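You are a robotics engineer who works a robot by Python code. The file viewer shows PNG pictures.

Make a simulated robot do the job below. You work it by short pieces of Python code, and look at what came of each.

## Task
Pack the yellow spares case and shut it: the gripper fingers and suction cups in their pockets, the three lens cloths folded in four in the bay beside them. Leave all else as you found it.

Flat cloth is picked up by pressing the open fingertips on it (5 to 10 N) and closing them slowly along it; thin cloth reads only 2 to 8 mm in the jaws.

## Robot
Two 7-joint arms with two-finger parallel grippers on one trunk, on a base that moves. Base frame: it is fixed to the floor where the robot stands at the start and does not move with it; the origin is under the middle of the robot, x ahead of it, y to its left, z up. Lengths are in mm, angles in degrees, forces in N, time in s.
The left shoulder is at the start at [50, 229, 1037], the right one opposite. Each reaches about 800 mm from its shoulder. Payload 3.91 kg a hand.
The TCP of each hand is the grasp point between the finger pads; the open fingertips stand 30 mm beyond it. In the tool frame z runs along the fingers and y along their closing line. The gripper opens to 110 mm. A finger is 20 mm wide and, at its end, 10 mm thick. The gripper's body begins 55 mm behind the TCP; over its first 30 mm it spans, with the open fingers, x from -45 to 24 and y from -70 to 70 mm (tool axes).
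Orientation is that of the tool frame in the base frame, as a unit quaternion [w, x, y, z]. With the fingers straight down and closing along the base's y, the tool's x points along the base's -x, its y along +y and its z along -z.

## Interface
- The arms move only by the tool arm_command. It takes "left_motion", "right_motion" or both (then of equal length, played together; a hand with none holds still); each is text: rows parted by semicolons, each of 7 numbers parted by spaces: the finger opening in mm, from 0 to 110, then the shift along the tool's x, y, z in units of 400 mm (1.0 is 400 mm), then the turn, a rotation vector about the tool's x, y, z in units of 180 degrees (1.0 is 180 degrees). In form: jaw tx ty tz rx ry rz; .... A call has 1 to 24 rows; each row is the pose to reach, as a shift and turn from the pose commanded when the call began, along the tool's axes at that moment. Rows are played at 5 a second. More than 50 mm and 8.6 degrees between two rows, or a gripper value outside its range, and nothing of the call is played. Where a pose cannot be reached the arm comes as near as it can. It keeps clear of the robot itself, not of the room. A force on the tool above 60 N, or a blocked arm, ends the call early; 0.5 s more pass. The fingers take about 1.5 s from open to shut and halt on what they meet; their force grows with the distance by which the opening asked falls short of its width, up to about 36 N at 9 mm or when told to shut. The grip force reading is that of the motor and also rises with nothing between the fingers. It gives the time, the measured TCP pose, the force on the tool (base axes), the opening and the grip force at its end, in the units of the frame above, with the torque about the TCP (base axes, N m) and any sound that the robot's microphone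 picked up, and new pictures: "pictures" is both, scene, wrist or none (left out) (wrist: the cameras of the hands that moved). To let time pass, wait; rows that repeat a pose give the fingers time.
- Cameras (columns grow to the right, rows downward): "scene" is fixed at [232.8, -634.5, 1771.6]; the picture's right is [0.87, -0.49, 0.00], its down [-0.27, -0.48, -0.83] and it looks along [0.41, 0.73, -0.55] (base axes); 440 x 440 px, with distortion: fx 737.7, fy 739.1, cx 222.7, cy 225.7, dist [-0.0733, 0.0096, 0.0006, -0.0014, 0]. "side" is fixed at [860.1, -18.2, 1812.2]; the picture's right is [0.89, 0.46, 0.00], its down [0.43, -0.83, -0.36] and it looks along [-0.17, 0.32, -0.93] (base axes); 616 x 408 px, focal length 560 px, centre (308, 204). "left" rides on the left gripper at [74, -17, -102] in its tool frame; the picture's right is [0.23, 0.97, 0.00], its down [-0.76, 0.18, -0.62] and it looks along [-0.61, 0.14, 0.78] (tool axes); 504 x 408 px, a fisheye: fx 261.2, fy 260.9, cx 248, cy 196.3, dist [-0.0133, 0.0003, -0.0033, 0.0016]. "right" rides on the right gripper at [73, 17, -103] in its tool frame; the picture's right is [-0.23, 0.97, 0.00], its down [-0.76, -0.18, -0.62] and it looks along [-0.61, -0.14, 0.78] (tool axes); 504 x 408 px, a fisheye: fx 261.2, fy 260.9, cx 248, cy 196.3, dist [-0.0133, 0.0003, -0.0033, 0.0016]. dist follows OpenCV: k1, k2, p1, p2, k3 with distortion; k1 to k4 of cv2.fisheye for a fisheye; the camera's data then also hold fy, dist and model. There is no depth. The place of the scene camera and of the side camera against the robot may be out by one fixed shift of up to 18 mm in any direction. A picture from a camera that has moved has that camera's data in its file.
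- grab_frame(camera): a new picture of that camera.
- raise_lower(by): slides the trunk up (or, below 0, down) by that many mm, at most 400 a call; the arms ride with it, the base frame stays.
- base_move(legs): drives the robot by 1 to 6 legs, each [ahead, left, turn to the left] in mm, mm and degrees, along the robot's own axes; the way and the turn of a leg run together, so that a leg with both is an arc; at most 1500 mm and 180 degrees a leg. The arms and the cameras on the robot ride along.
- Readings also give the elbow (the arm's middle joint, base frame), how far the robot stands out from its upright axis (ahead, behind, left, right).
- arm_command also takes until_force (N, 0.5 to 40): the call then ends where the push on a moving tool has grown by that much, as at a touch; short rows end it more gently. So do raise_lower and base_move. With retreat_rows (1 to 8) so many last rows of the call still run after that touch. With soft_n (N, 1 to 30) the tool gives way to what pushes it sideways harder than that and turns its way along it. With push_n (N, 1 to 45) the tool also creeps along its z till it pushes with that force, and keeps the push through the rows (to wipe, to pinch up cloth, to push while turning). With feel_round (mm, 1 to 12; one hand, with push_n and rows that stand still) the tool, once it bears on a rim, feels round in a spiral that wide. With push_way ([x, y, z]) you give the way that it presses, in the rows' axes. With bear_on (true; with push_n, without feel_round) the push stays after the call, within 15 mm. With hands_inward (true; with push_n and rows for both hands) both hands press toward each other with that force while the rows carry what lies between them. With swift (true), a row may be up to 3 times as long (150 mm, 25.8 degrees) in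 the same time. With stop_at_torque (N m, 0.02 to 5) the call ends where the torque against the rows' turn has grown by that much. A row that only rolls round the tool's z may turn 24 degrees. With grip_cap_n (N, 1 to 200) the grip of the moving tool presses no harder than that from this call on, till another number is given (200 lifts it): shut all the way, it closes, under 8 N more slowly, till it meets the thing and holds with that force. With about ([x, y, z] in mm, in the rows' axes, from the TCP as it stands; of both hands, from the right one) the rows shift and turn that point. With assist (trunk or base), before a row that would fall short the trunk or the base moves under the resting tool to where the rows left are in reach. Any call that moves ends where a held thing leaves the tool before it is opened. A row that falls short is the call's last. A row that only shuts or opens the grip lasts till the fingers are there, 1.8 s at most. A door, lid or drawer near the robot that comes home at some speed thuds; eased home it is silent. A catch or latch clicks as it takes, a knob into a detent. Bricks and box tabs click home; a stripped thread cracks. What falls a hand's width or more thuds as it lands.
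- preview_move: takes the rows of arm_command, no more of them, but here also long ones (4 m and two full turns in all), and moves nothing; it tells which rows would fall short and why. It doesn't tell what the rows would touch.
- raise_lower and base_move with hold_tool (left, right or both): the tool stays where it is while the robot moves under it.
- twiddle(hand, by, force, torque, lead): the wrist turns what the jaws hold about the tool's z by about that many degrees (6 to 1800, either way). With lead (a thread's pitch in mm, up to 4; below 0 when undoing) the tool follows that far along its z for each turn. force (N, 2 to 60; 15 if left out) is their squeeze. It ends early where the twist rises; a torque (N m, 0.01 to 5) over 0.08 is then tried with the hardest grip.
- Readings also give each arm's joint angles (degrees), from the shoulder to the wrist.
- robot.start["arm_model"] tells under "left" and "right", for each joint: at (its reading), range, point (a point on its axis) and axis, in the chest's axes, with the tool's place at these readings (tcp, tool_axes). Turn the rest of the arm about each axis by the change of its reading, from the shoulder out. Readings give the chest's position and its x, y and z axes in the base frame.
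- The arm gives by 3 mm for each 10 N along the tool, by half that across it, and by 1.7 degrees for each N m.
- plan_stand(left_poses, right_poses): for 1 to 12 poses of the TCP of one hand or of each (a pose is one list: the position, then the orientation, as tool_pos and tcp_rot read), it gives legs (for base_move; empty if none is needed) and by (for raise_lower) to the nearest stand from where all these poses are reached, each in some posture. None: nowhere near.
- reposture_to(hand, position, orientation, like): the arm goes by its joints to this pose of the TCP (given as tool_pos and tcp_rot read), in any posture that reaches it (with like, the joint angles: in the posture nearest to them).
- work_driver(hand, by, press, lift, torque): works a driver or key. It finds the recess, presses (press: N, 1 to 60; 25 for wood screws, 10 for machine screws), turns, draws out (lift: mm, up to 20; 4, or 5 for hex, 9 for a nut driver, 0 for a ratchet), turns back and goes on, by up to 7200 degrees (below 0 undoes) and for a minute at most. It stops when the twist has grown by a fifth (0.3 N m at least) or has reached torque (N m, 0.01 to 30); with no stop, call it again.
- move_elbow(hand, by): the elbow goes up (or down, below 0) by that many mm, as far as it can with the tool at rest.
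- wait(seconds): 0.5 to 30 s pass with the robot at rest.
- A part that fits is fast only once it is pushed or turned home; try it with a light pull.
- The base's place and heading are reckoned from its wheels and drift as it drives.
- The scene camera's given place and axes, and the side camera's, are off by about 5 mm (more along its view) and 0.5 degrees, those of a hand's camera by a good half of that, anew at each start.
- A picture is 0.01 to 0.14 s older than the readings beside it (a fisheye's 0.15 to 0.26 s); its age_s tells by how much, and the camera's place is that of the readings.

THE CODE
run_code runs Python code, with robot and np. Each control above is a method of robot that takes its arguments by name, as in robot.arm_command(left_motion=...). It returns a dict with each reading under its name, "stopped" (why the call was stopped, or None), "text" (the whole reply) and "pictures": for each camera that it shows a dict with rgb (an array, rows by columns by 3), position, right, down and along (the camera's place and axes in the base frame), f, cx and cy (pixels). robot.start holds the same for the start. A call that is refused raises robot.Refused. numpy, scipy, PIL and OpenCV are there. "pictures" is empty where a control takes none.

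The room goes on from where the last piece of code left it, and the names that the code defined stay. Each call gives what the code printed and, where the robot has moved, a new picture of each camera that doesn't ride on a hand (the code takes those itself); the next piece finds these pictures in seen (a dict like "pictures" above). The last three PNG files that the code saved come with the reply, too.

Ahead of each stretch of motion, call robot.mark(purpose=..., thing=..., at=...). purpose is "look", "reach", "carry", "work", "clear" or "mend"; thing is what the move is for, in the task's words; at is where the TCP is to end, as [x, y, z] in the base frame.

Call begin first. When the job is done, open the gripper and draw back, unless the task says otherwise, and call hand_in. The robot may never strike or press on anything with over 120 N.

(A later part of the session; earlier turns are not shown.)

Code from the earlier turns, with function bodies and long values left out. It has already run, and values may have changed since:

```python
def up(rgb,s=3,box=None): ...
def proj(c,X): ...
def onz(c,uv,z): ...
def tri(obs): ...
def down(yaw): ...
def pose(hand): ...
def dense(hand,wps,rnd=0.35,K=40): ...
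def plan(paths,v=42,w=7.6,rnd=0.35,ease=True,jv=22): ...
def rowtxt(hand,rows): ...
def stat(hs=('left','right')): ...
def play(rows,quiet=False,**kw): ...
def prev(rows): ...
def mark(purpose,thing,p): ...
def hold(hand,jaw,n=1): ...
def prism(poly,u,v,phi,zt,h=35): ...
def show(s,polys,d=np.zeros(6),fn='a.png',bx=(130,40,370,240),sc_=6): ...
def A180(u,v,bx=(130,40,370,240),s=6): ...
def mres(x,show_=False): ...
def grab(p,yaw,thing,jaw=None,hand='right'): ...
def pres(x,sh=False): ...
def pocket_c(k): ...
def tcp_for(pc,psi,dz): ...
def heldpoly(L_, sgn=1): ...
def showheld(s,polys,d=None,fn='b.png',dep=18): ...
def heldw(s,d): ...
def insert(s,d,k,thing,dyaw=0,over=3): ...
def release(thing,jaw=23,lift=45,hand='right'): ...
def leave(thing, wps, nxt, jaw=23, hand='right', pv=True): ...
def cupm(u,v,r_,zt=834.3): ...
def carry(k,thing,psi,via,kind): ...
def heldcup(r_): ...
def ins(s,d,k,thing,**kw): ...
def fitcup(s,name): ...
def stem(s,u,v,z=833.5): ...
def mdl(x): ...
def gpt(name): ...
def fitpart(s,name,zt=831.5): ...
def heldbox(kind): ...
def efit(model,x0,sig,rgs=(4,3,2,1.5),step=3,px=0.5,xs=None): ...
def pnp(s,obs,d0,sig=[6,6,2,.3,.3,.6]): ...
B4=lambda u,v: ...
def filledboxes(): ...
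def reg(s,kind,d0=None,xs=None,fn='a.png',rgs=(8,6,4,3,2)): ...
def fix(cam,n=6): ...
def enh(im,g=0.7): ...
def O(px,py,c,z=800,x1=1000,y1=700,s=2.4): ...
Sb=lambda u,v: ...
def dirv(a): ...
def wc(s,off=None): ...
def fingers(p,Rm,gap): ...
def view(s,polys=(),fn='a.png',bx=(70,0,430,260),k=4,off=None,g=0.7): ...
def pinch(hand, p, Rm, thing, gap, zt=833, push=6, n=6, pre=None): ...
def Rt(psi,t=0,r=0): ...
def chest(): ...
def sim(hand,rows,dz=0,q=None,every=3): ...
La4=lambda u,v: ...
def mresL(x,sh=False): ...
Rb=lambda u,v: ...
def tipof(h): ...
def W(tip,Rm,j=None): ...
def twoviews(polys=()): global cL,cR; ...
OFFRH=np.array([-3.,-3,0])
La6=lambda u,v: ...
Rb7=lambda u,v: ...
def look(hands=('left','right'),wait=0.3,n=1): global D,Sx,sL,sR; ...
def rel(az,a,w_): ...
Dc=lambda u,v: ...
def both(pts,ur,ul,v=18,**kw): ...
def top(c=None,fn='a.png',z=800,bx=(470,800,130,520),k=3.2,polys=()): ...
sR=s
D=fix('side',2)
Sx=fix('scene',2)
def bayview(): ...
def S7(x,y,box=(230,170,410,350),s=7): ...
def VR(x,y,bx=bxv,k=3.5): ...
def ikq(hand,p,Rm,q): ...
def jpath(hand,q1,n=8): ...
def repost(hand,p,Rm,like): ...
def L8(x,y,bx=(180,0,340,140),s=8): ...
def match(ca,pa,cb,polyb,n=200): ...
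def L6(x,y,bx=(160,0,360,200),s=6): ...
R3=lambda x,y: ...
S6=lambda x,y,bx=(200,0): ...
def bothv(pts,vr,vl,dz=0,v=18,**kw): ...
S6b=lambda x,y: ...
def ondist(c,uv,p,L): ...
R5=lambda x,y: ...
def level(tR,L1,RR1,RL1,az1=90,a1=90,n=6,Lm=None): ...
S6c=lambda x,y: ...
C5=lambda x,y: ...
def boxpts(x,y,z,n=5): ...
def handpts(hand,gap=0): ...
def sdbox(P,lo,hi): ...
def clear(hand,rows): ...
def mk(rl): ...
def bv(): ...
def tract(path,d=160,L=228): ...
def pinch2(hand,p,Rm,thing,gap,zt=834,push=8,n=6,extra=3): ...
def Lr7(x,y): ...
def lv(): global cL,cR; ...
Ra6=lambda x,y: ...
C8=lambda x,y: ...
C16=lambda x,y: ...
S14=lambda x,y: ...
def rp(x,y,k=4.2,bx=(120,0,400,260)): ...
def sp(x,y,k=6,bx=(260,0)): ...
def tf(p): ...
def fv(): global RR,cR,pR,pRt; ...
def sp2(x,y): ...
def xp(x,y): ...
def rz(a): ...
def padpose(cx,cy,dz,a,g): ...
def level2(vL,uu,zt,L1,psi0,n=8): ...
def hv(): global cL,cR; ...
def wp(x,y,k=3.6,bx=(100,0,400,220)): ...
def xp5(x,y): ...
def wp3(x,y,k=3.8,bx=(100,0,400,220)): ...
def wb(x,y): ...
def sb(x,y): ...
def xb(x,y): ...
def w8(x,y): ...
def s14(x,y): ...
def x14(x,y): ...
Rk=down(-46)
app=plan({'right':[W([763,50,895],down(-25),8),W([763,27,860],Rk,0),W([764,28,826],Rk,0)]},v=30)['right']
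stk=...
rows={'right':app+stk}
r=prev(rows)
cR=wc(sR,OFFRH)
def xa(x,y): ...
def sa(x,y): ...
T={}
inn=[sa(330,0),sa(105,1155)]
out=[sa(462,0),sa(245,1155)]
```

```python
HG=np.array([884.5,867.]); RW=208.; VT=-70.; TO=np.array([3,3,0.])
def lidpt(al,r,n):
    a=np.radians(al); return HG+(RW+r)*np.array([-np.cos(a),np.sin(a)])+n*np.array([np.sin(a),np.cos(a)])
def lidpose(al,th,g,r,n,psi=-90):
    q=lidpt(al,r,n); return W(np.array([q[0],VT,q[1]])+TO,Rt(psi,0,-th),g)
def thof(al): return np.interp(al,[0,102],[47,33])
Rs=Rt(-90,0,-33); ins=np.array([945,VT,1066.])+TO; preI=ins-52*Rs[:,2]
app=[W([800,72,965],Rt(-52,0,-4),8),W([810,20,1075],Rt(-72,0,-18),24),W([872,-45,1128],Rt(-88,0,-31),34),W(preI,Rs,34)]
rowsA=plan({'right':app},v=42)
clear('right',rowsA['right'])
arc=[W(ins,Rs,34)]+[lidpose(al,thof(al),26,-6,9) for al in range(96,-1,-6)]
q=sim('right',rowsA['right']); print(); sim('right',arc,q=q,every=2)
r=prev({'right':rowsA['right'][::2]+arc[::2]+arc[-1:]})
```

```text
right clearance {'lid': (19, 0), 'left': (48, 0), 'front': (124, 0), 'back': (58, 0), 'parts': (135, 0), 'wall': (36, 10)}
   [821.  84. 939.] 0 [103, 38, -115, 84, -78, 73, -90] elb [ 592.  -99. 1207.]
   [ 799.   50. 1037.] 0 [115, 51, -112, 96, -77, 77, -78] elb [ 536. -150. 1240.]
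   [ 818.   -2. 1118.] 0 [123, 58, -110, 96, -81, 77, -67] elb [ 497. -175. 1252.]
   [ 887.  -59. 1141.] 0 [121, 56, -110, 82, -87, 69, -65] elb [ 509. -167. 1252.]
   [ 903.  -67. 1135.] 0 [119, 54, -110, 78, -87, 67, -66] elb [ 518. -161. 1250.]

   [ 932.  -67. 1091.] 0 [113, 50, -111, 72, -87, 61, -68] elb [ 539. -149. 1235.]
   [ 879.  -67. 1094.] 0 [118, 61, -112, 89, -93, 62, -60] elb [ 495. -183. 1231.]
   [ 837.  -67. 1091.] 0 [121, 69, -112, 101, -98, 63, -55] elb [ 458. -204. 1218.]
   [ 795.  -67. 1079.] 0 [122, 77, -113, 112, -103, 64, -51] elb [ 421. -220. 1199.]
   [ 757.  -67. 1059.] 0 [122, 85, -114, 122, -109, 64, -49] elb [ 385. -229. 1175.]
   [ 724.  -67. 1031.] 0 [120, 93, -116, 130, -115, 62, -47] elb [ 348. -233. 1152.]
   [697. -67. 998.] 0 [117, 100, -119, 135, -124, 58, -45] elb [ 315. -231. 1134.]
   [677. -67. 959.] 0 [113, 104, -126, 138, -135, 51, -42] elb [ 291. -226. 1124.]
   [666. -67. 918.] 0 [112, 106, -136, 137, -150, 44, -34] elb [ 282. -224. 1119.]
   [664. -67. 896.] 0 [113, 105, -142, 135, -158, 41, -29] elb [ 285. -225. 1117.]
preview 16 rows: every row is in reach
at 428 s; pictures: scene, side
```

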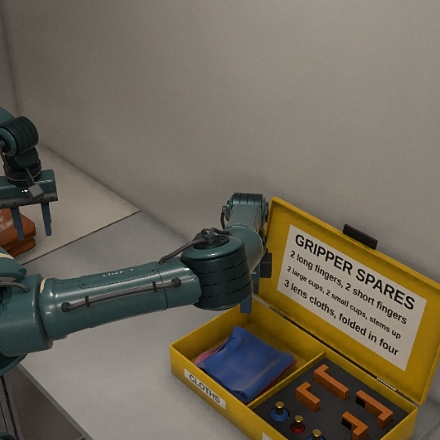

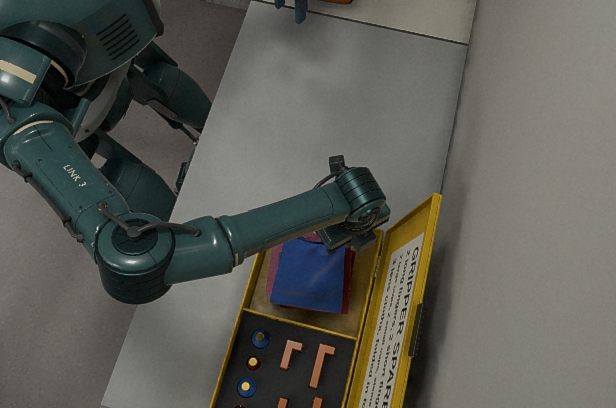

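```python
mark('reach','lid of the spares case',rowsA['right'][-1][0])
play(rowsA)
look(wait=0.3,n=3); cR=wc(sR,OFFRH)
def lidv(al=102):
    global cR
    cR=wc(sR,OFFRH)
    def P(r,n,v): q=lidpt(al,r,n); return np.array([q[0],v,q[1]])
    pl=[[P(0,9,v),P(14,9,v),P(14,14,v),P(0,14,v)] for v in(-35.5,-104.5)]+[[P(0,n,v) for v in np.linspace(60,-266,12)] for n in(0,16)]
    view(sR,polys=pl,fn='a.png',off=OFFRH,bx=(140,20,360,200),k=5.5,g=0.6)
    view(sR,fn='b.png',off=OFFRH,bx=(140,20,360,200),k=5.5,g=0.6)
lidv()
view(sR,fn='c.png',off=OFFRH,bx=(0,0,504,408),k=2.2,g=0.6)
```

```text
>> ["right joints allow a turn about the tool's z of: [240.0, -100.0]"]
right [ 903.9  -67.2 1134.9] yaw -90.1 tilt 32.8 F [0.1 0.6 0.6] gap 33.4 grip 0.0 q [120, 54, -111, 78, -87, 67, -66] elb [ 518. -160. 1251.]
at 431 s; pictures: scene, side, a.png, b.png, c.png
```

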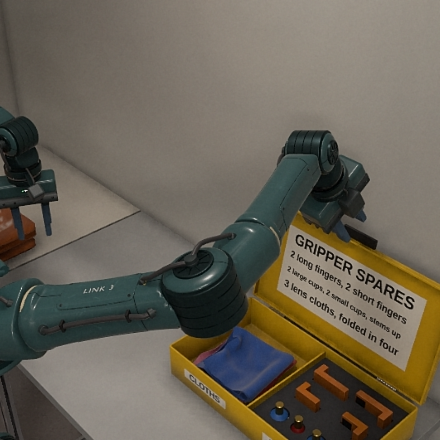

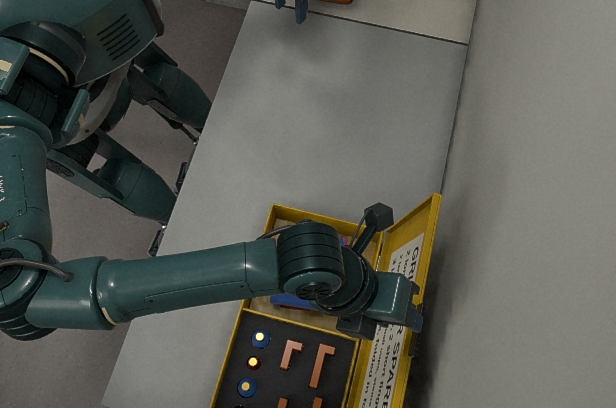

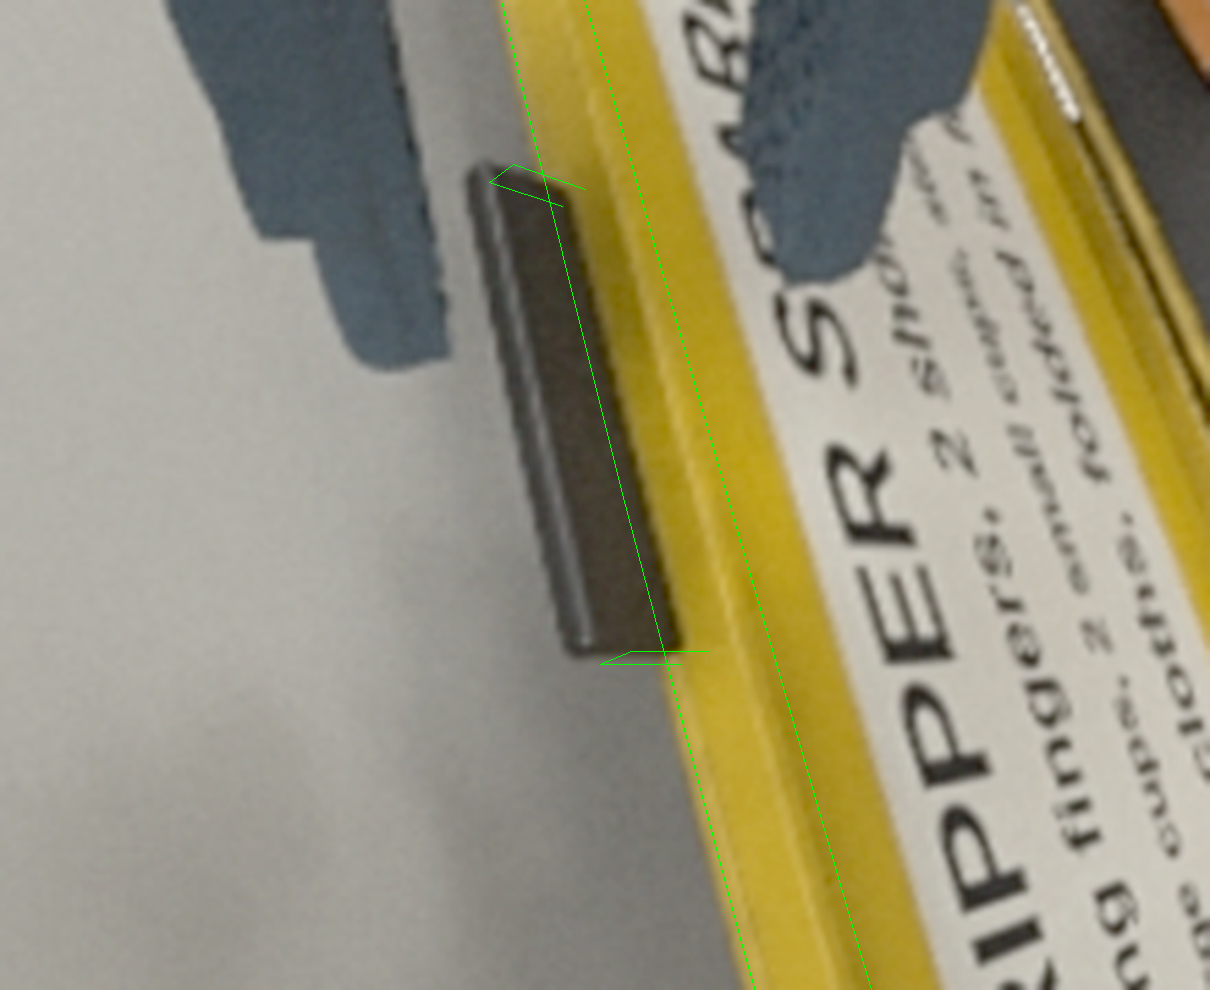

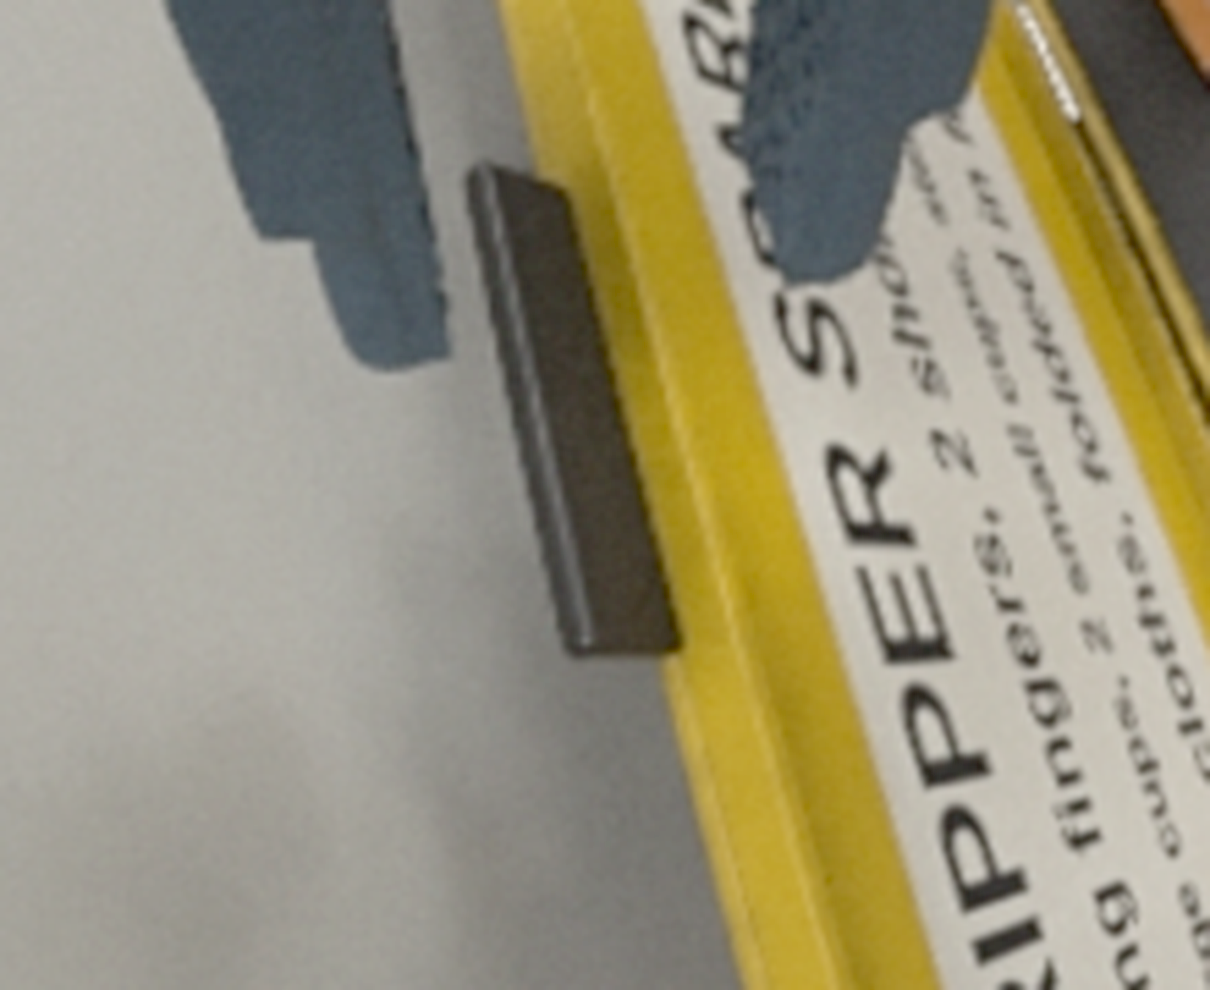

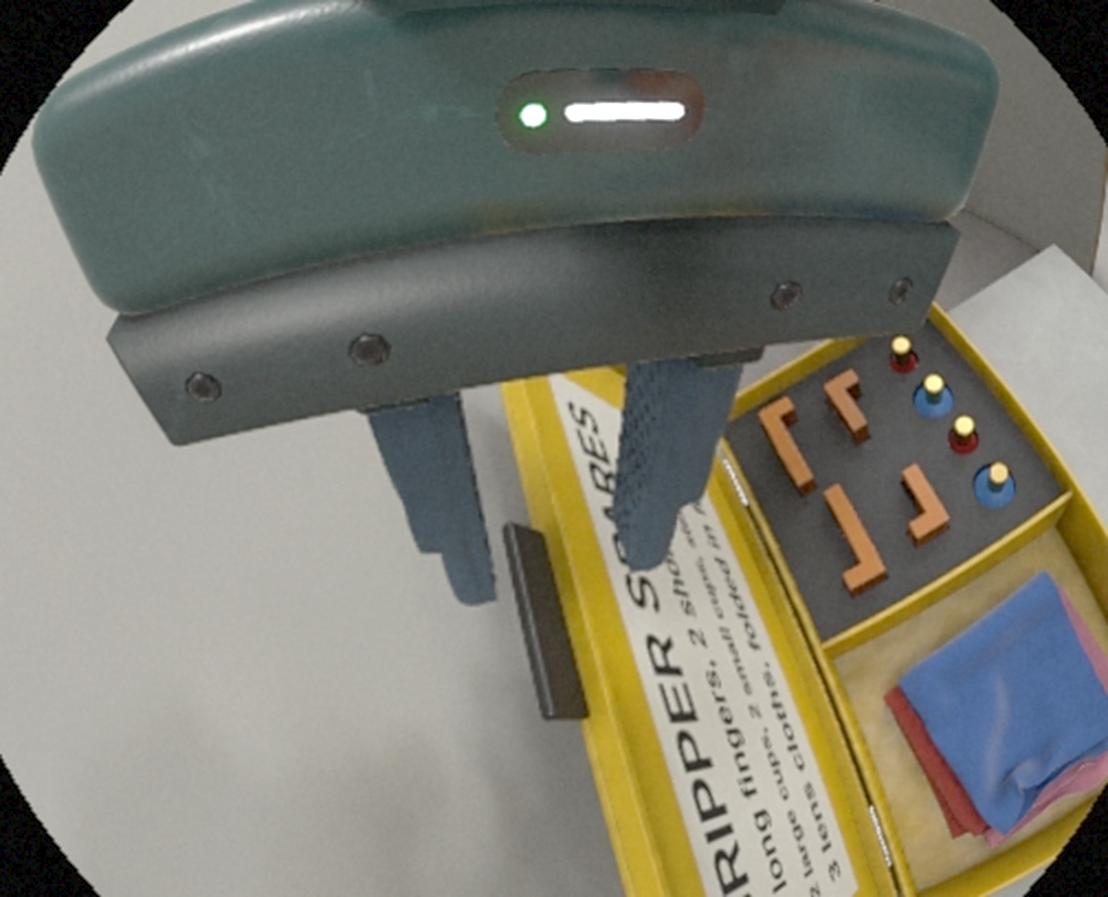

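```python
def w55(x,y): return (360-x/5.5-0.5,200-y/5.5-0.5)
def w22(x,y): return (504-x/2.2-0.5,408-y/2.2-0.5)
for k,w_,a,b in [('base+v',(683,650),(325,385),(358,275)),('base-v',(568,190),(765,622),(260,830)),('topf+v',(582,652),(345,295),(415,260)),('topf-v',(488,162),(790,528),(312,845)),('topb+v',(560,640),(368,265),(450,262)),('topb-v',(466,178),(808,498),(345,835))]:
    X,e=tri([(cR,w55(*w_)),(Sx,xa(*a)),(D,sa(*b))]); X2,e2=tri([(cR,w55(*w_)),(D,sa(*b))]); print(k,X.round(1),e,X2.round(1))
for p in [(585,40),(700,480),(830,950)]: print('rim',match(cR,w55(*p),D,[sa(400,-360),sa(105,1155),sa(35,1515)]))
for p in [(510,40),(690,780)]: print('outer',match(cR,w55(*p),D,[sa(530,-360),sa(245,1155),sa(177,1515)]))
for v in(85,60,-195,-220): print(v,(2.2*(np.array([504,408])-0.5-proj(cR,np.array([884.5,v,867])))).round())
view(sR,fn='a.png',off=OFFRH,bx=(60,0,200,230),k=5,g=0.6,polys=[[np.array([884.5,v,867.]) for v in np.linspace(127,-265,20)]])
```

```text
base+v [ 937.5  -36.3 1073.2] [[0.1, 0.9], [-0.4, 0.1], [0.5, -0.1]] [ 937.3  -36.1 1072.7]
base-v [ 937.9 -103.6 1072.2] [[0.6, 0.2], [-0.4, 0.2], [0.1, 0.1]] [ 937.7 -103.5 1071.8]
topf+v [ 941.9  -36.1 1085.5] [[-2.6, 0.2], [0.4, -0.5], [0.5, 0.1]] [ 941.5  -36.2 1088.3]
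topf-v [ 941.6 -104.8 1084.9] [[-0.2, -0.1], [0.6, 0.0], [-0.3, -0.7]] [ 942.1 -105.4 1084.2]
topb+v [ 944.3  -36.9 1088.8] [[-0.3, -1.4], [0.2, -0.3], [-0.6, 0.6]] [ 944.   -37.  1090.4]
topb-v [ 945.1 -103.4 1086.5] [[0.5, 0.0], [0.1, 0.2], [-0.1, -0.3]] [ 945.3 -103.7 1085.8]
rim (array([ 927., -122., 1076.]), np.float64(0.3), np.float64(0.87))
rim (array([ 926.,  -53., 1080.]), np.float64(0.3), np.float64(0.48))
rim (array([ 926.,    5., 1082.]), np.float64(0.5), np.float64(0.18))
outer (array([ 944., -138., 1066.]), np.float64(0.3), np.float64(0.99))
outer (array([ 944.,  -21., 1068.]), np.float64(0.2), np.float64(0.35))
85 [899. 874.]
60 [887. 839.]
-195 [740. 489.]
-220 [726. 463.]
at 431 s; pictures: a.png
```

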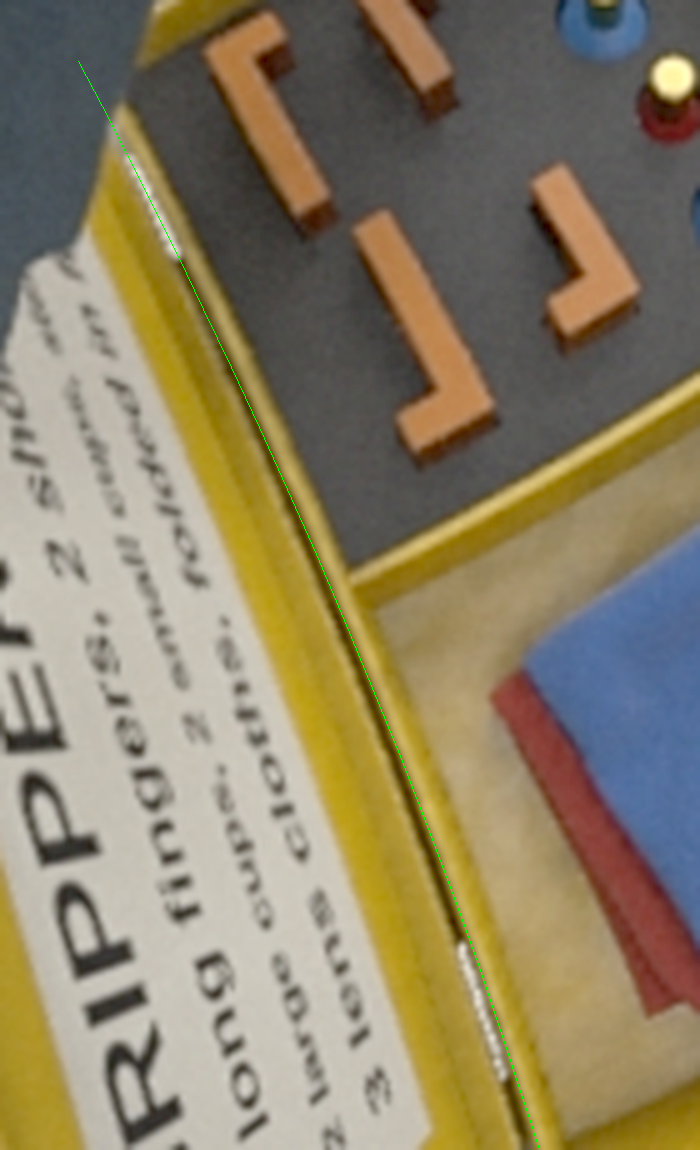

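```python
HG=np.array([886.5,869.5]); RW=210.
def thof(al): return float(np.interp(al,[0,102],[41,33]))
def cage(al,mode,d,g=29):
    th=thof(al); de=np.radians(th-(90-al)); c=np.array([np.sin(de),np.cos(de)]); a=np.array([-np.cos(de),np.sin(de)])
    Rc=np.array([0,-3.]); Tl=np.array([14,8.4]); Tu=np.array([14,13.]); 
    if mode=='tab': F=Tl+a*(14-d)/np.cos(de)
    else: F=Rc+d*a-c*mode*(g-(Tu-Rc)@c)
    C=F+c*g/2
    return lidpose(al,th,g,C[0],C[1])
wps=[cage(101.8,0.5,15,34),cage(97,1,14),cage(92,1,14),cage(87,0.8,14),cage(82,0.3,13),cage(77,0,12)]
for w_ in wps: print((w_[0]+30*w_[1][:,2]-TO).round(1))
r1=plan({'right':wps[:1]},v=18)['right']
rows={'right':r1+wps[1:]}
r=prev(rows); assert 'every row' in r['text']
mark('reach','lid of the spares case',wps[0][0])
play({'right':r1})
mark('work','lid of the spares case',wps[-1][0])
play({'right':[cage(100,0.8,14.5,29)]+wps[1:]})
look(wait=0.3); lidv(77)
view(sR,fn='c.png',off=OFFRH,bx=(0,0,504,408),k=2.2,g=0.6)
```

```text
[ 943.6  -70.  1068.9]
[ 922.5  -70.  1070.3]
[ 904.2  -70.  1071.5]
[ 887.  -70. 1072.]
[ 871.5  -70.  1073.1]
[ 855.1  -70.  1071.9]
preview 9 rows: every row is in reach
  >> ["right joints allow a turn about the tool's z of: [240.0, -100.0]"]
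right [ 930.5  -66.9 1094.2] yaw -90.0 tilt 33.0 F [-0.   0.4  1. ] gap 33.4 grip 0.1 q [114, 51, -111, 72, -87, 61, -68] elb [ 538. -150. 1236.]
  >> ["right joints allow a turn about the tool's z of: [230.0, -110.0]"]
right [ 839.9  -67.6 1096.7] yaw -90.0 tilt 35.0 F [-0.1  0.3  0.6] gap 29.3 grip 0.1 q [122, 67, -114, 99, -96, 64, -56] elb [ 463. -200. 1225.]
at 434 s; pictures: scene, side, a.png, b.png, c.png
```

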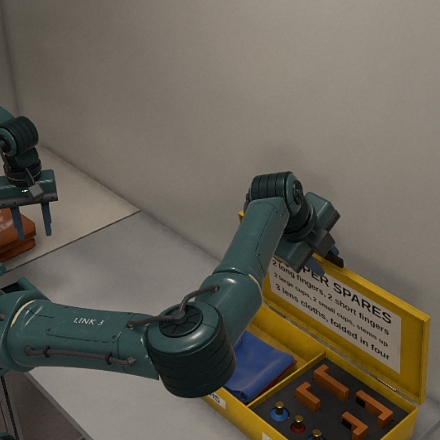

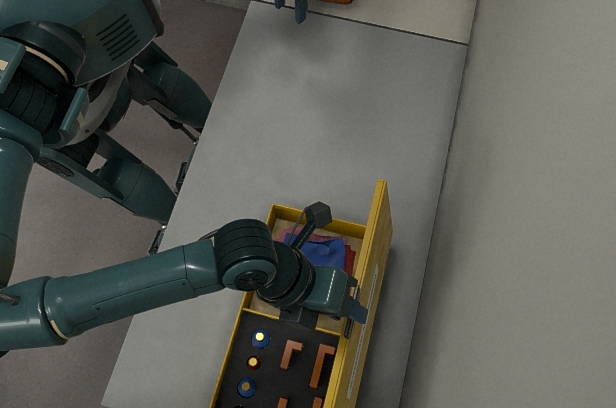

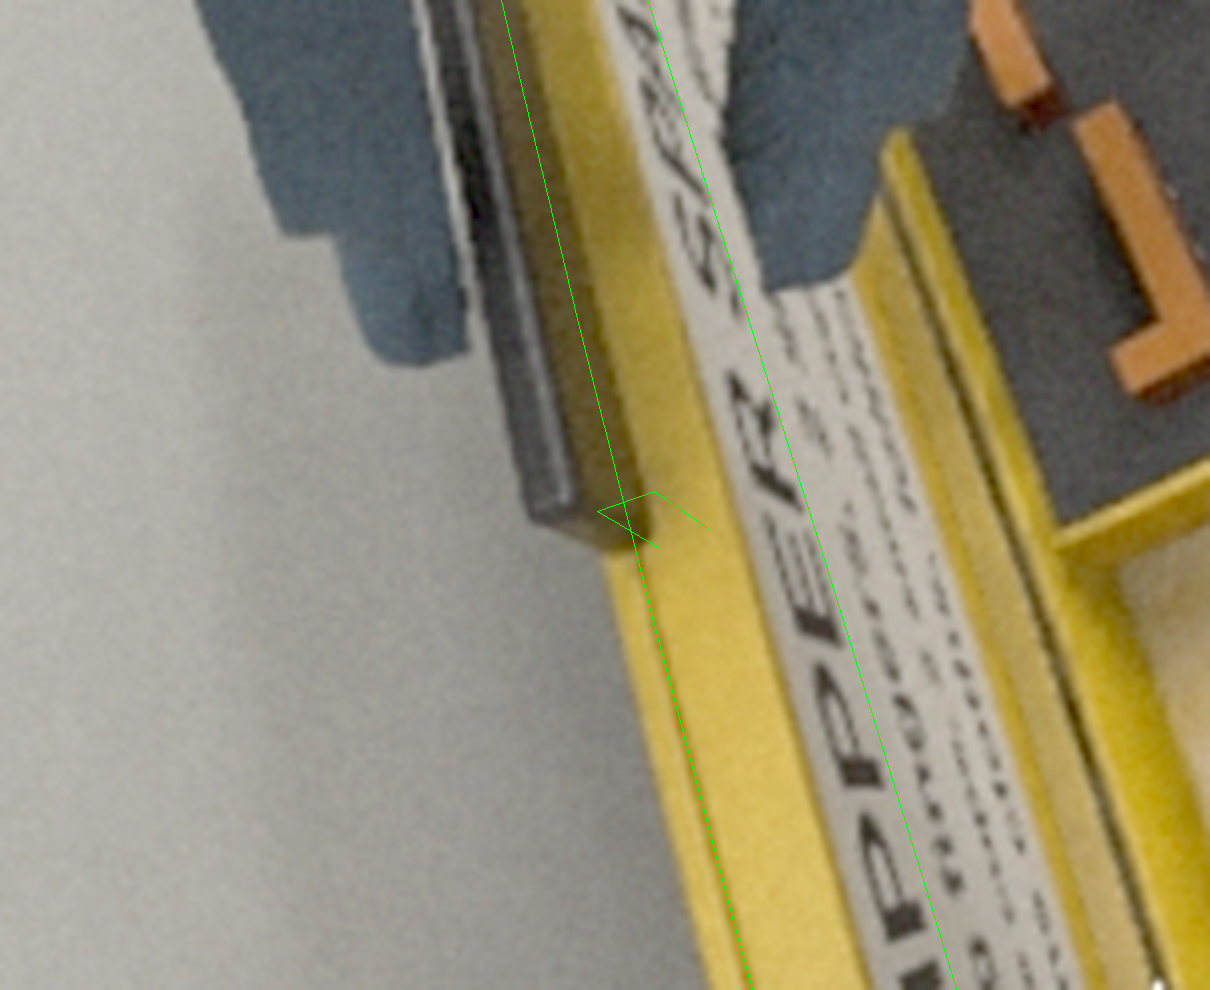

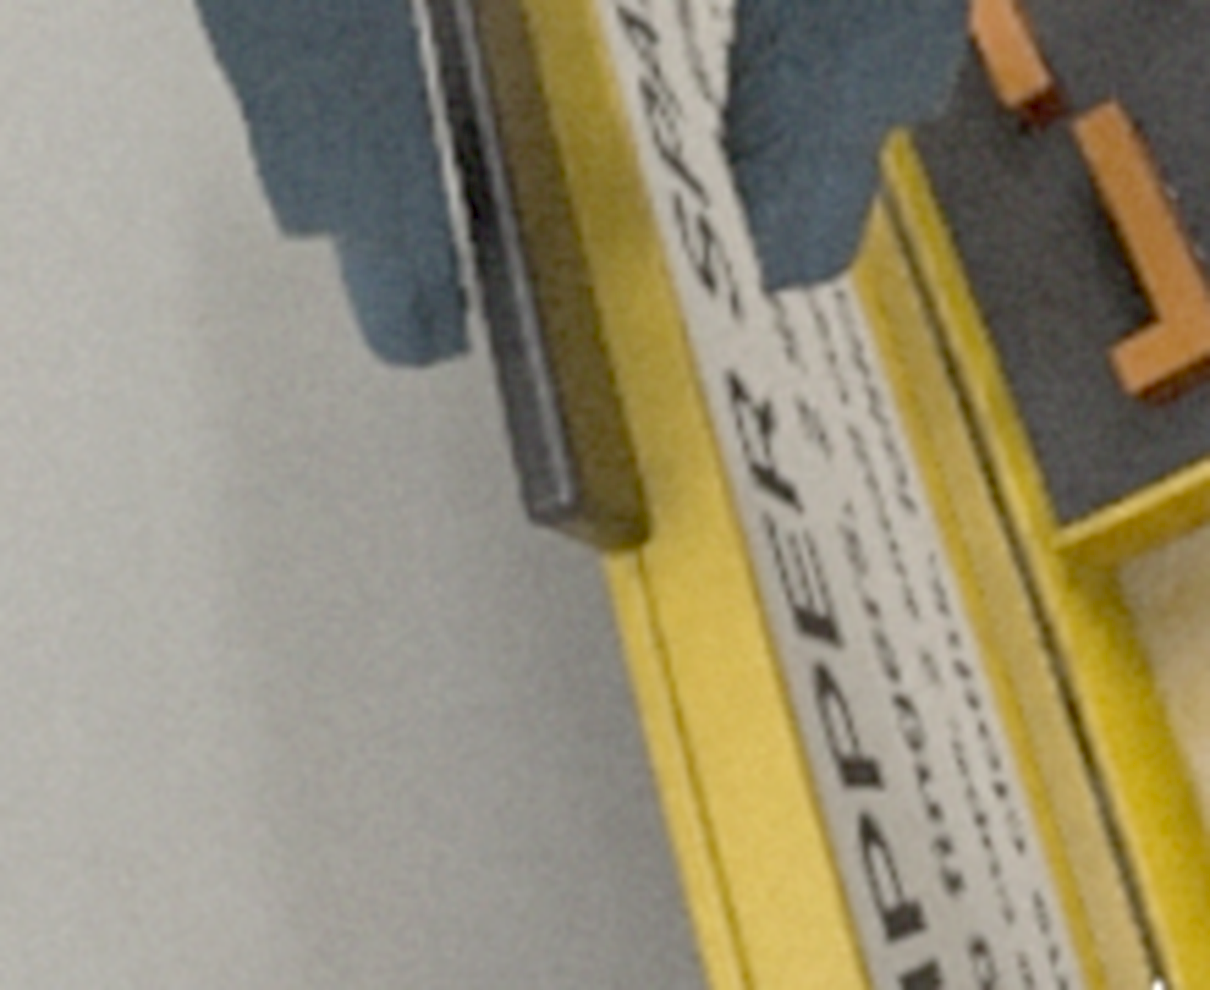

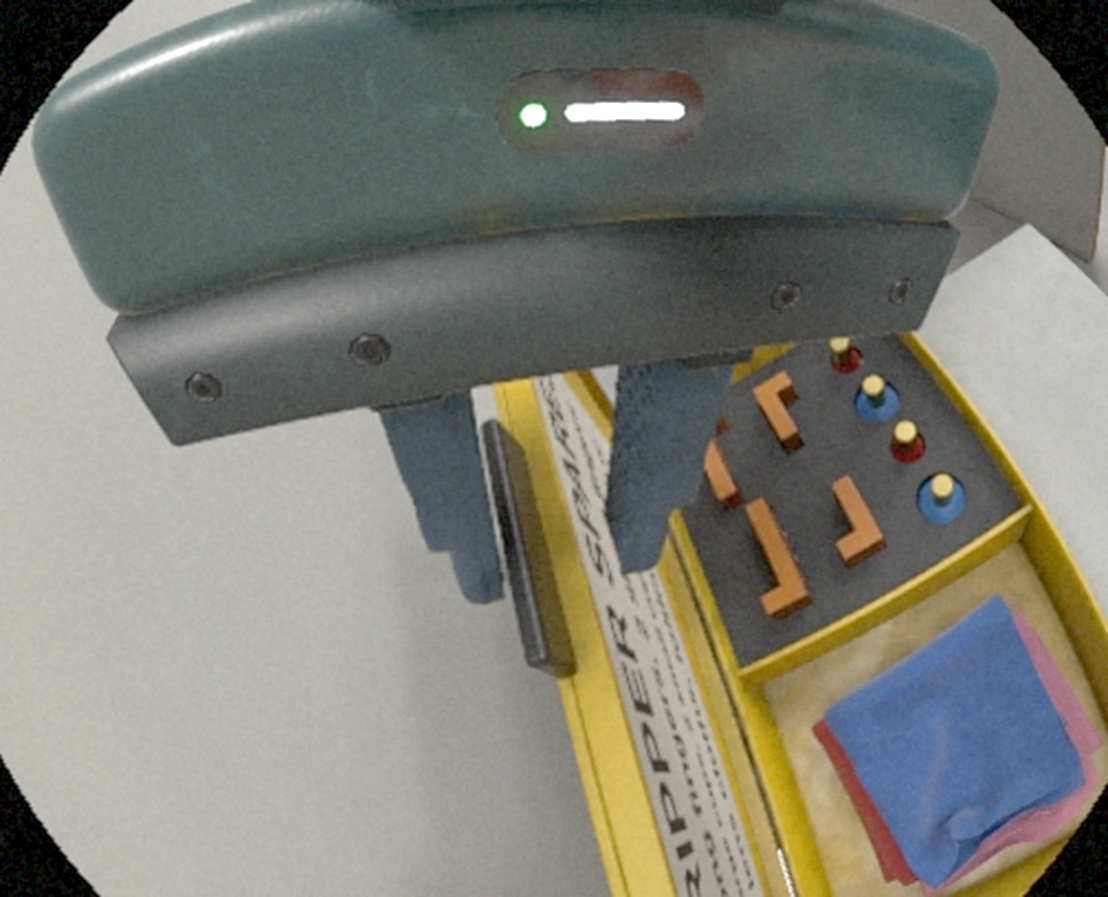

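```python
als=[74,69,62,55,48,41,34,28,23,20]
wps=[cage(a,0,float(np.interp(a,[13,22,35,77],[0,7,11,12]))) for a in als]
rows={'right':wps}
r=prev(rows); assert 'every row' in r['text']
mark('work','lid of the spares case',wps[-1][0])
play(rows)
look(wait=0.3); lidv(20)
view(sR,fn='c.png',off=OFFRH,bx=(0,0,504,408),k=2.2,g=0.6)
```

```text
preview 10 rows: every row is in reach
  >> ["right joints allow a turn about the tool's z of: [220.0, -130.0]"]
right [686.6 -67.1 966.3] yaw -90.1 tilt 39.5 F [-0.7 -0.3 -0.1] gap 29.5 grip 1.3 q [116, 100, -124, 135, -126, 57, -44] elb [ 315. -230. 1132.]
at 436 s; pictures: scene, side, a.png, b.png, c.png
```

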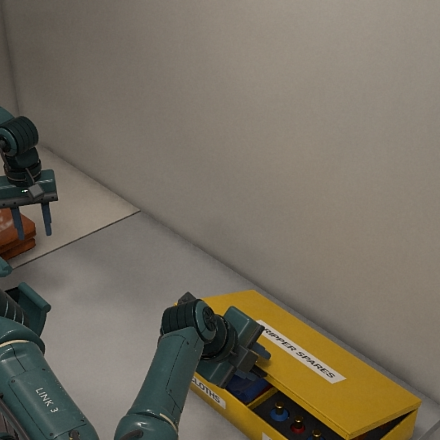

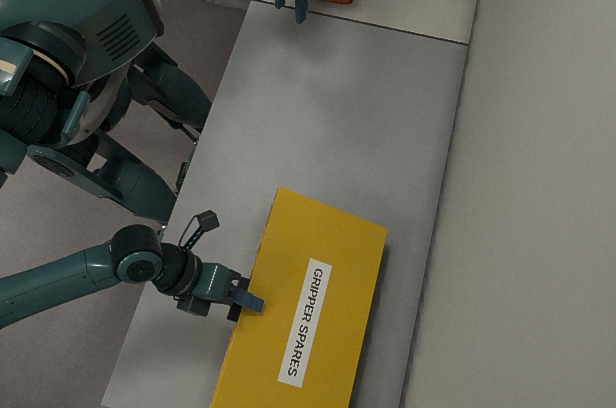

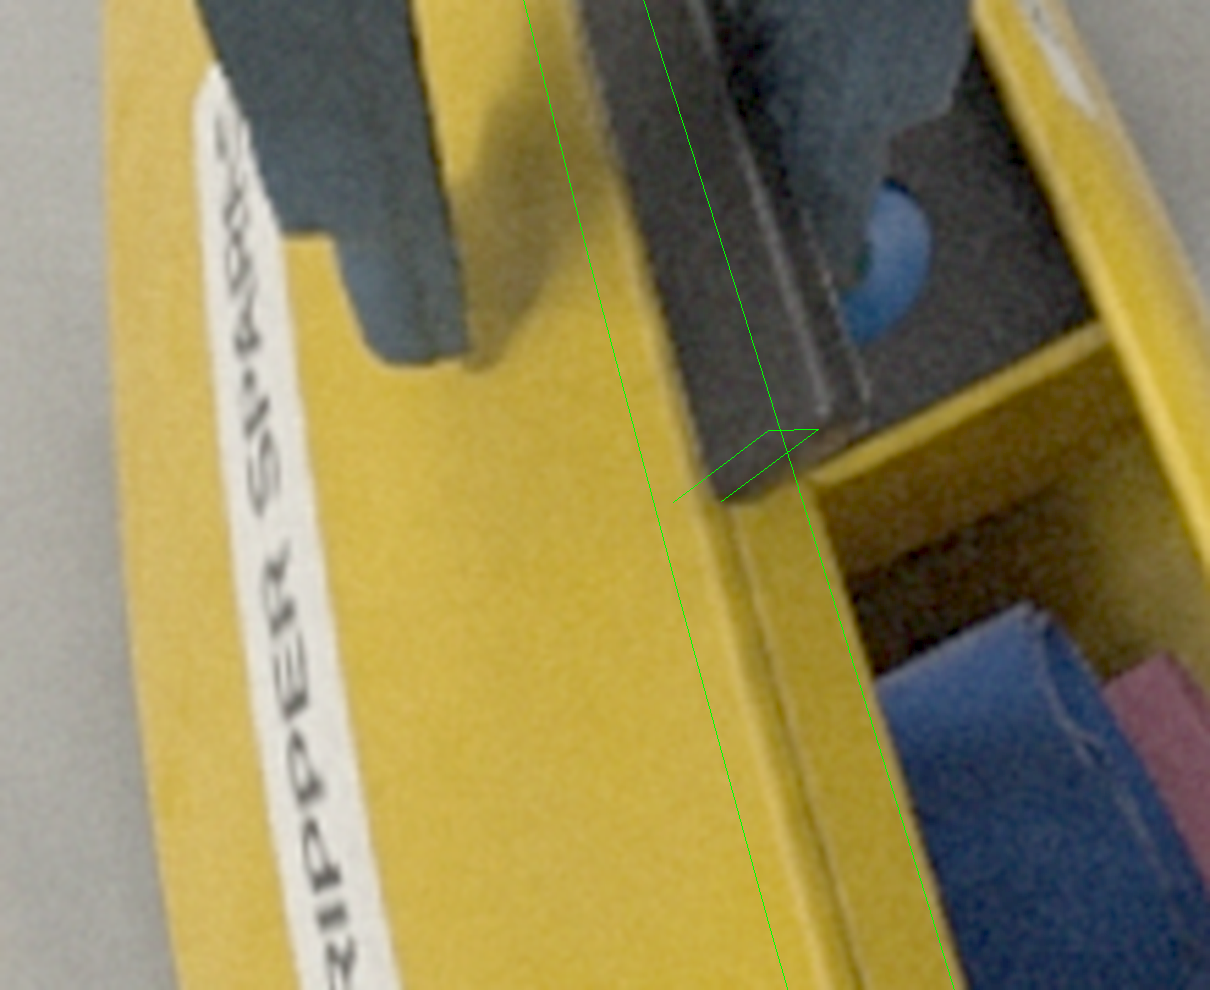

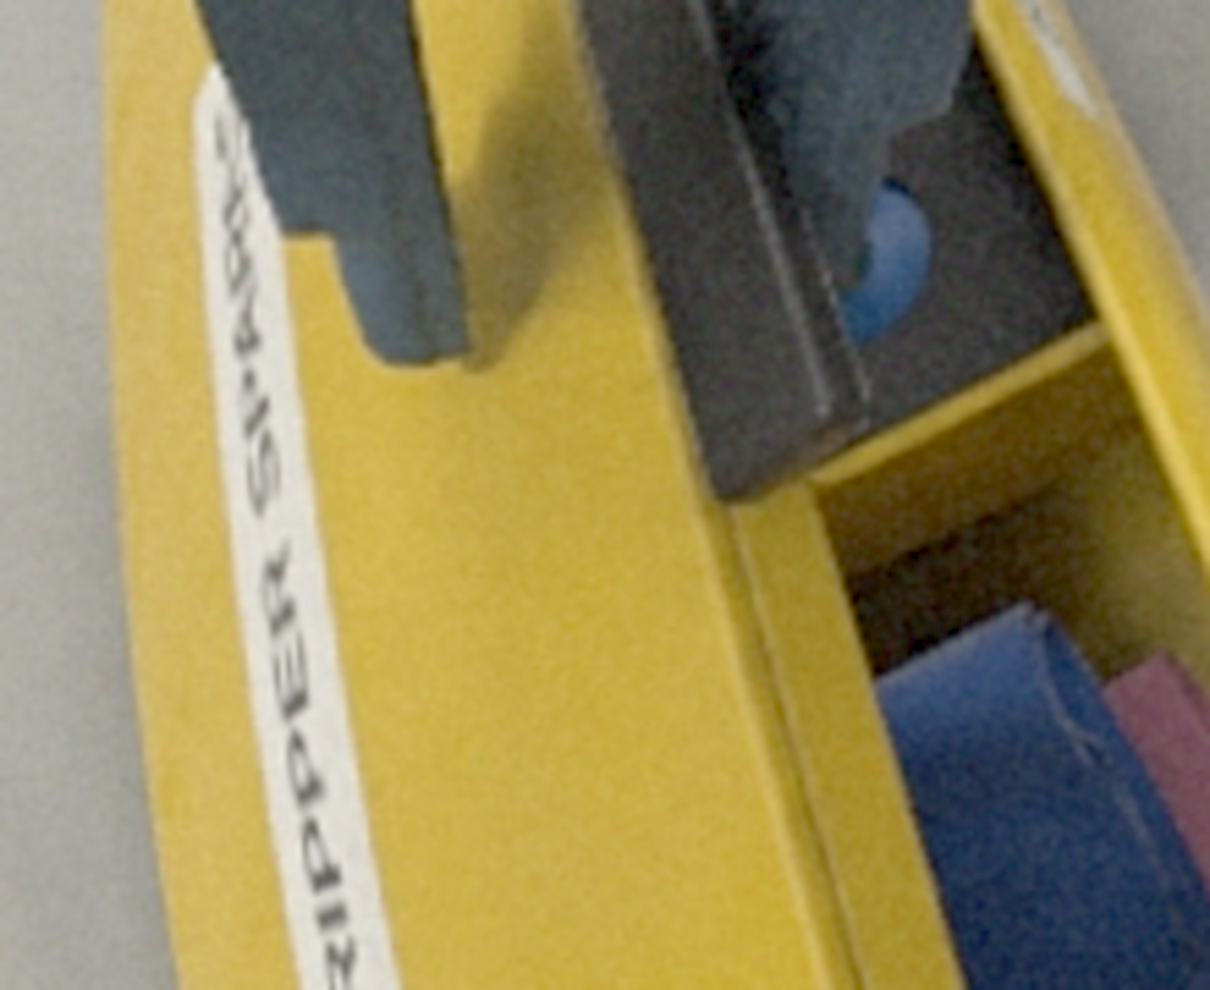

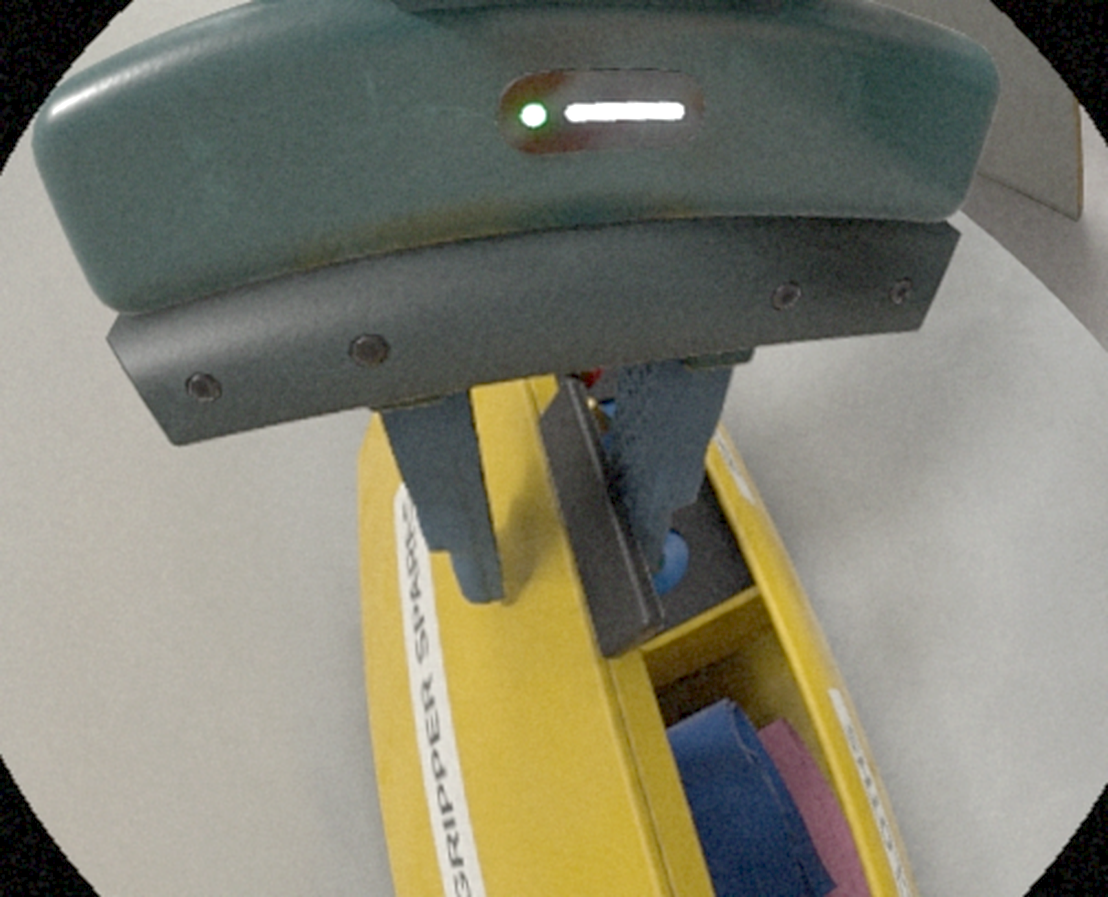

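```python
def onv(c,uv,v):
    a=onz(c,uv,900.); b=onz(c,uv,950.); t=(v-a[1])/(b[1]-a[1]); return a+(b-a)*t
pR,RR=pose('right'); pRt=pR+OFFRH
for k,p in [('Tu',(826,412)),('Tl',(868,425)),('base top',(716,497))]:
    for v in(-36,-37.5):
        X=onv(cR,w55(*p),v); print(k,X.round(1),tf(X),'rad',np.hypot(X[0]-HG[0],X[2]-HG[1]).round(1))
print('far Tu',[onv(cR,w22(575,378),v).round(1) for v in(-104,-106)])
enh(up(D['rgb'],12,(205,255,285,335)),0.5).save('a.png')
print([ (12*(proj(D,np.array([*lidpt(19,14,13)[:1],v,lidpt(19,14,13)[1]]))+0.5-[205,255])).round() for v in(-36,-104.5)])
```

```text
Tu [677.4 -36.  955.7] [ 34.  -11.6   4.2] rad 226.2
Tu [679.1 -37.5 952. ] [ 32.5 -12.6   8.2] rad 223.2
Tl [677.4 -36.  948.8] [ 34.  -16.    9.6] rad 223.6
Tl [679.2 -37.5 944.8] [ 32.5 -17.1  13.8] rad 220.5
base top [692.6 -36.  949.8] [34.  -3.6 18.5] rad 209.9
base top [694.9 -37.5 945.9] [32.5 -4.3 23. ] rad 206.2
far Tu [array([ 674.4, -104. ,  955.6]), array([ 675.2, -106. ,  953.8])]
[array([442., 277.]), array([285., 788.])]
at 436 s; pictures: a.png
```

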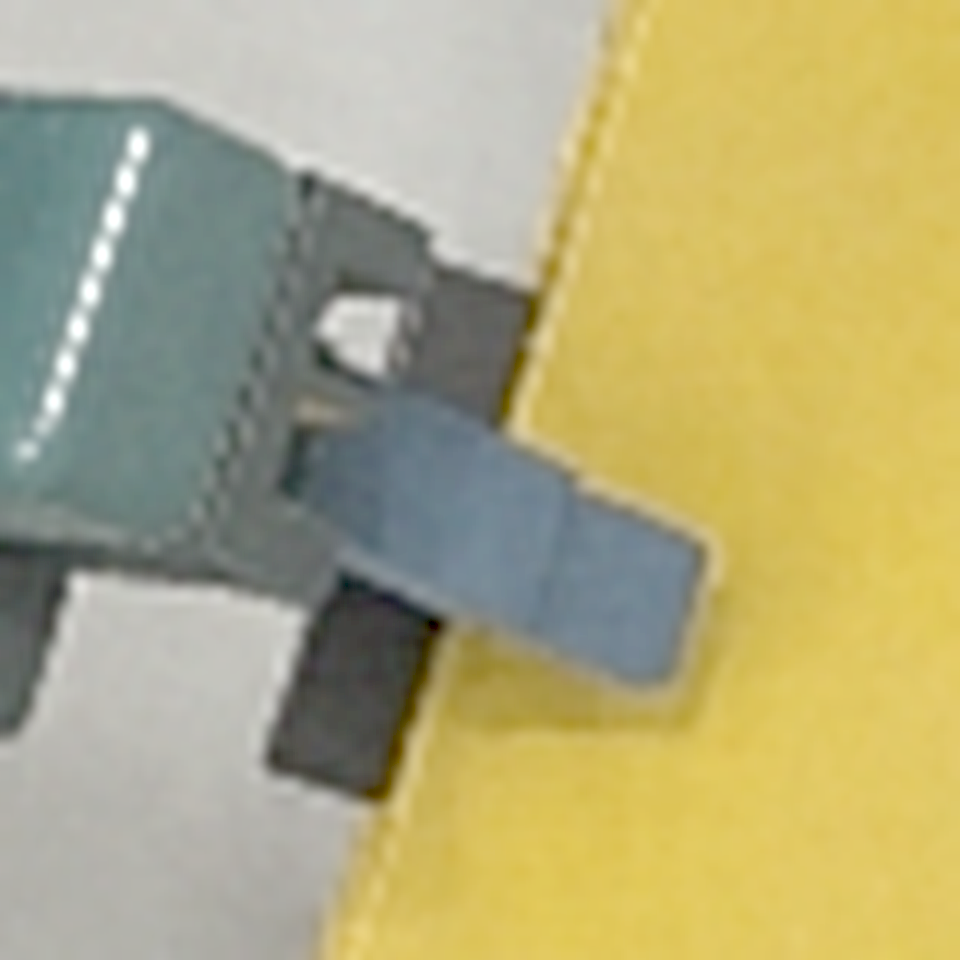

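```python
wps=[cage(a,'tab',r_) for a,r_ in [(17,-2),(13.5,1),(10,4),(7,5.5),(4.5,6),(3,6)]]
fin=[cage(a,'tab',6) for a in (2,1,0)]
p,Rm,g=fin[-1]; fin+=[(p-[0,0,d],Rm,g) for d in(2.5,5,7.5,10,12)]
for w_ in wps+fin: print((w_[0]+30*w_[1][:,2]-TO).round(1),end=' ')
r=prev({'right':wps+fin}); assert 'every row' in r['text']
mark('work','lid of the spares case',fin[3][0])
play({'right':wps})
r=play({'right':fin},until_force=12)
print(r['text'])
look(wait=0.2); lidv(0)
enh(up(Sx['rgb'],4,(160,260,440,440)),0.6).save('c.png')
```

```text
[698.1 -70.  937.5] [692.2 -70.  926.9] [686.8 -70.  916.1] [683.7 -70.  905.8] [682.2 -70.  896.3] [681.8 -70.  890.3] [681.6 -70.  886.3] [681.5 -70.  882.3] [681.4 -70.  878.2] [681.4 -70.  875.7] [681.4 -70.  873.2] [681.4 -70.  870.7] [681.4 -70.  868.2] [681.4 -70.  866.2] preview 14 rows: every row is in reach
  >> ["right joints allow a turn about the tool's z of: [210.0, -140.0]"]
right [664.8 -67.3 913.3] yaw -90.1 tilt 41.0 F [-2.7 -1.   1.1] gap 30.0 grip 2.7 q [103, 101, -126, 136, -143, 47, -35] elb [ 300. -229. 1137.]
  >> ["right joints allow a turn about the tool's z of: [210.0, -140.0]", "stopped in row 7 (right hand): the force on the tool changed by as much as was asked; the commanded pose now lies on the row's line, as far along as the tool got"]
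STOPPED stopped in row 7 (right hand): the force on the tool changed by as much as was asked; the commanded pose now lies on the row's line, as far along as the tool got
right [663.5 -67.4 902.2] yaw -90.1 tilt 41.9 F [-5.8 -0.6  4.3] gap 31.0 grip 6.5 q [98, 100, -125, 135, -148, 44, -30] elb [ 305. -230. 1142.]
clock: 439.8
left_tool_pos: [496.1, 605.5, 993.4]
left_tcp_rot: [0.002, -0.609, 0.793, -0.001]
left_force: [-0.4, -0.3, 0.1]
left_ft_torque: [0.03, -0.05, 0.0]
left_finger_gap: 42.5
left_grip_force: 0.0
left_joint angles: [123.2, 47.6, -120.8, 132.0, -76.9, 72.0, -41.5]
left_elbow: [350.1, 853.0, 1271.0]
right_tool_pos: [661.8, 82.4, 902.2]
right_tcp_rot: [0.224, 0.582, 0.73, 0.278]
right_force: [-5.5, -1.9, 4.3]
right_ft_torque: [0.17, -0.18, -0.08]
right_finger_gap: 31.0
right_grip_force: 6.5
right_joint angles: [97.7, 100.4, -124.8, 135.3, -148.3, 43.9, -30.4]
right_elbow: [348.1, -155.9, 1141.9]
right joints allow a turn about the tool's z of: [210.0, -140.0]
trunk travel left (down, up): [-379.0, 124.0]
robot x, y, heading: [214.2, 365.1, 12.9]
stands out: [410.0, 300.0, 520.0, 600.0]
chest position: [214.8, 364.1, 1158.3]
chest axes: [[0.9743, 0.2251, 0.0008], [-0.2251, 0.9743, -0.0001], [-0.0009, -0.0001, 1.0]]
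stopped in row 7 (right hand): the force on the tool changed by as much as was asked; the commanded pose now lies on the row's line, as far along as the tool got
at 440 s; pictures: scene, side, a.png, b.png, c.png
```

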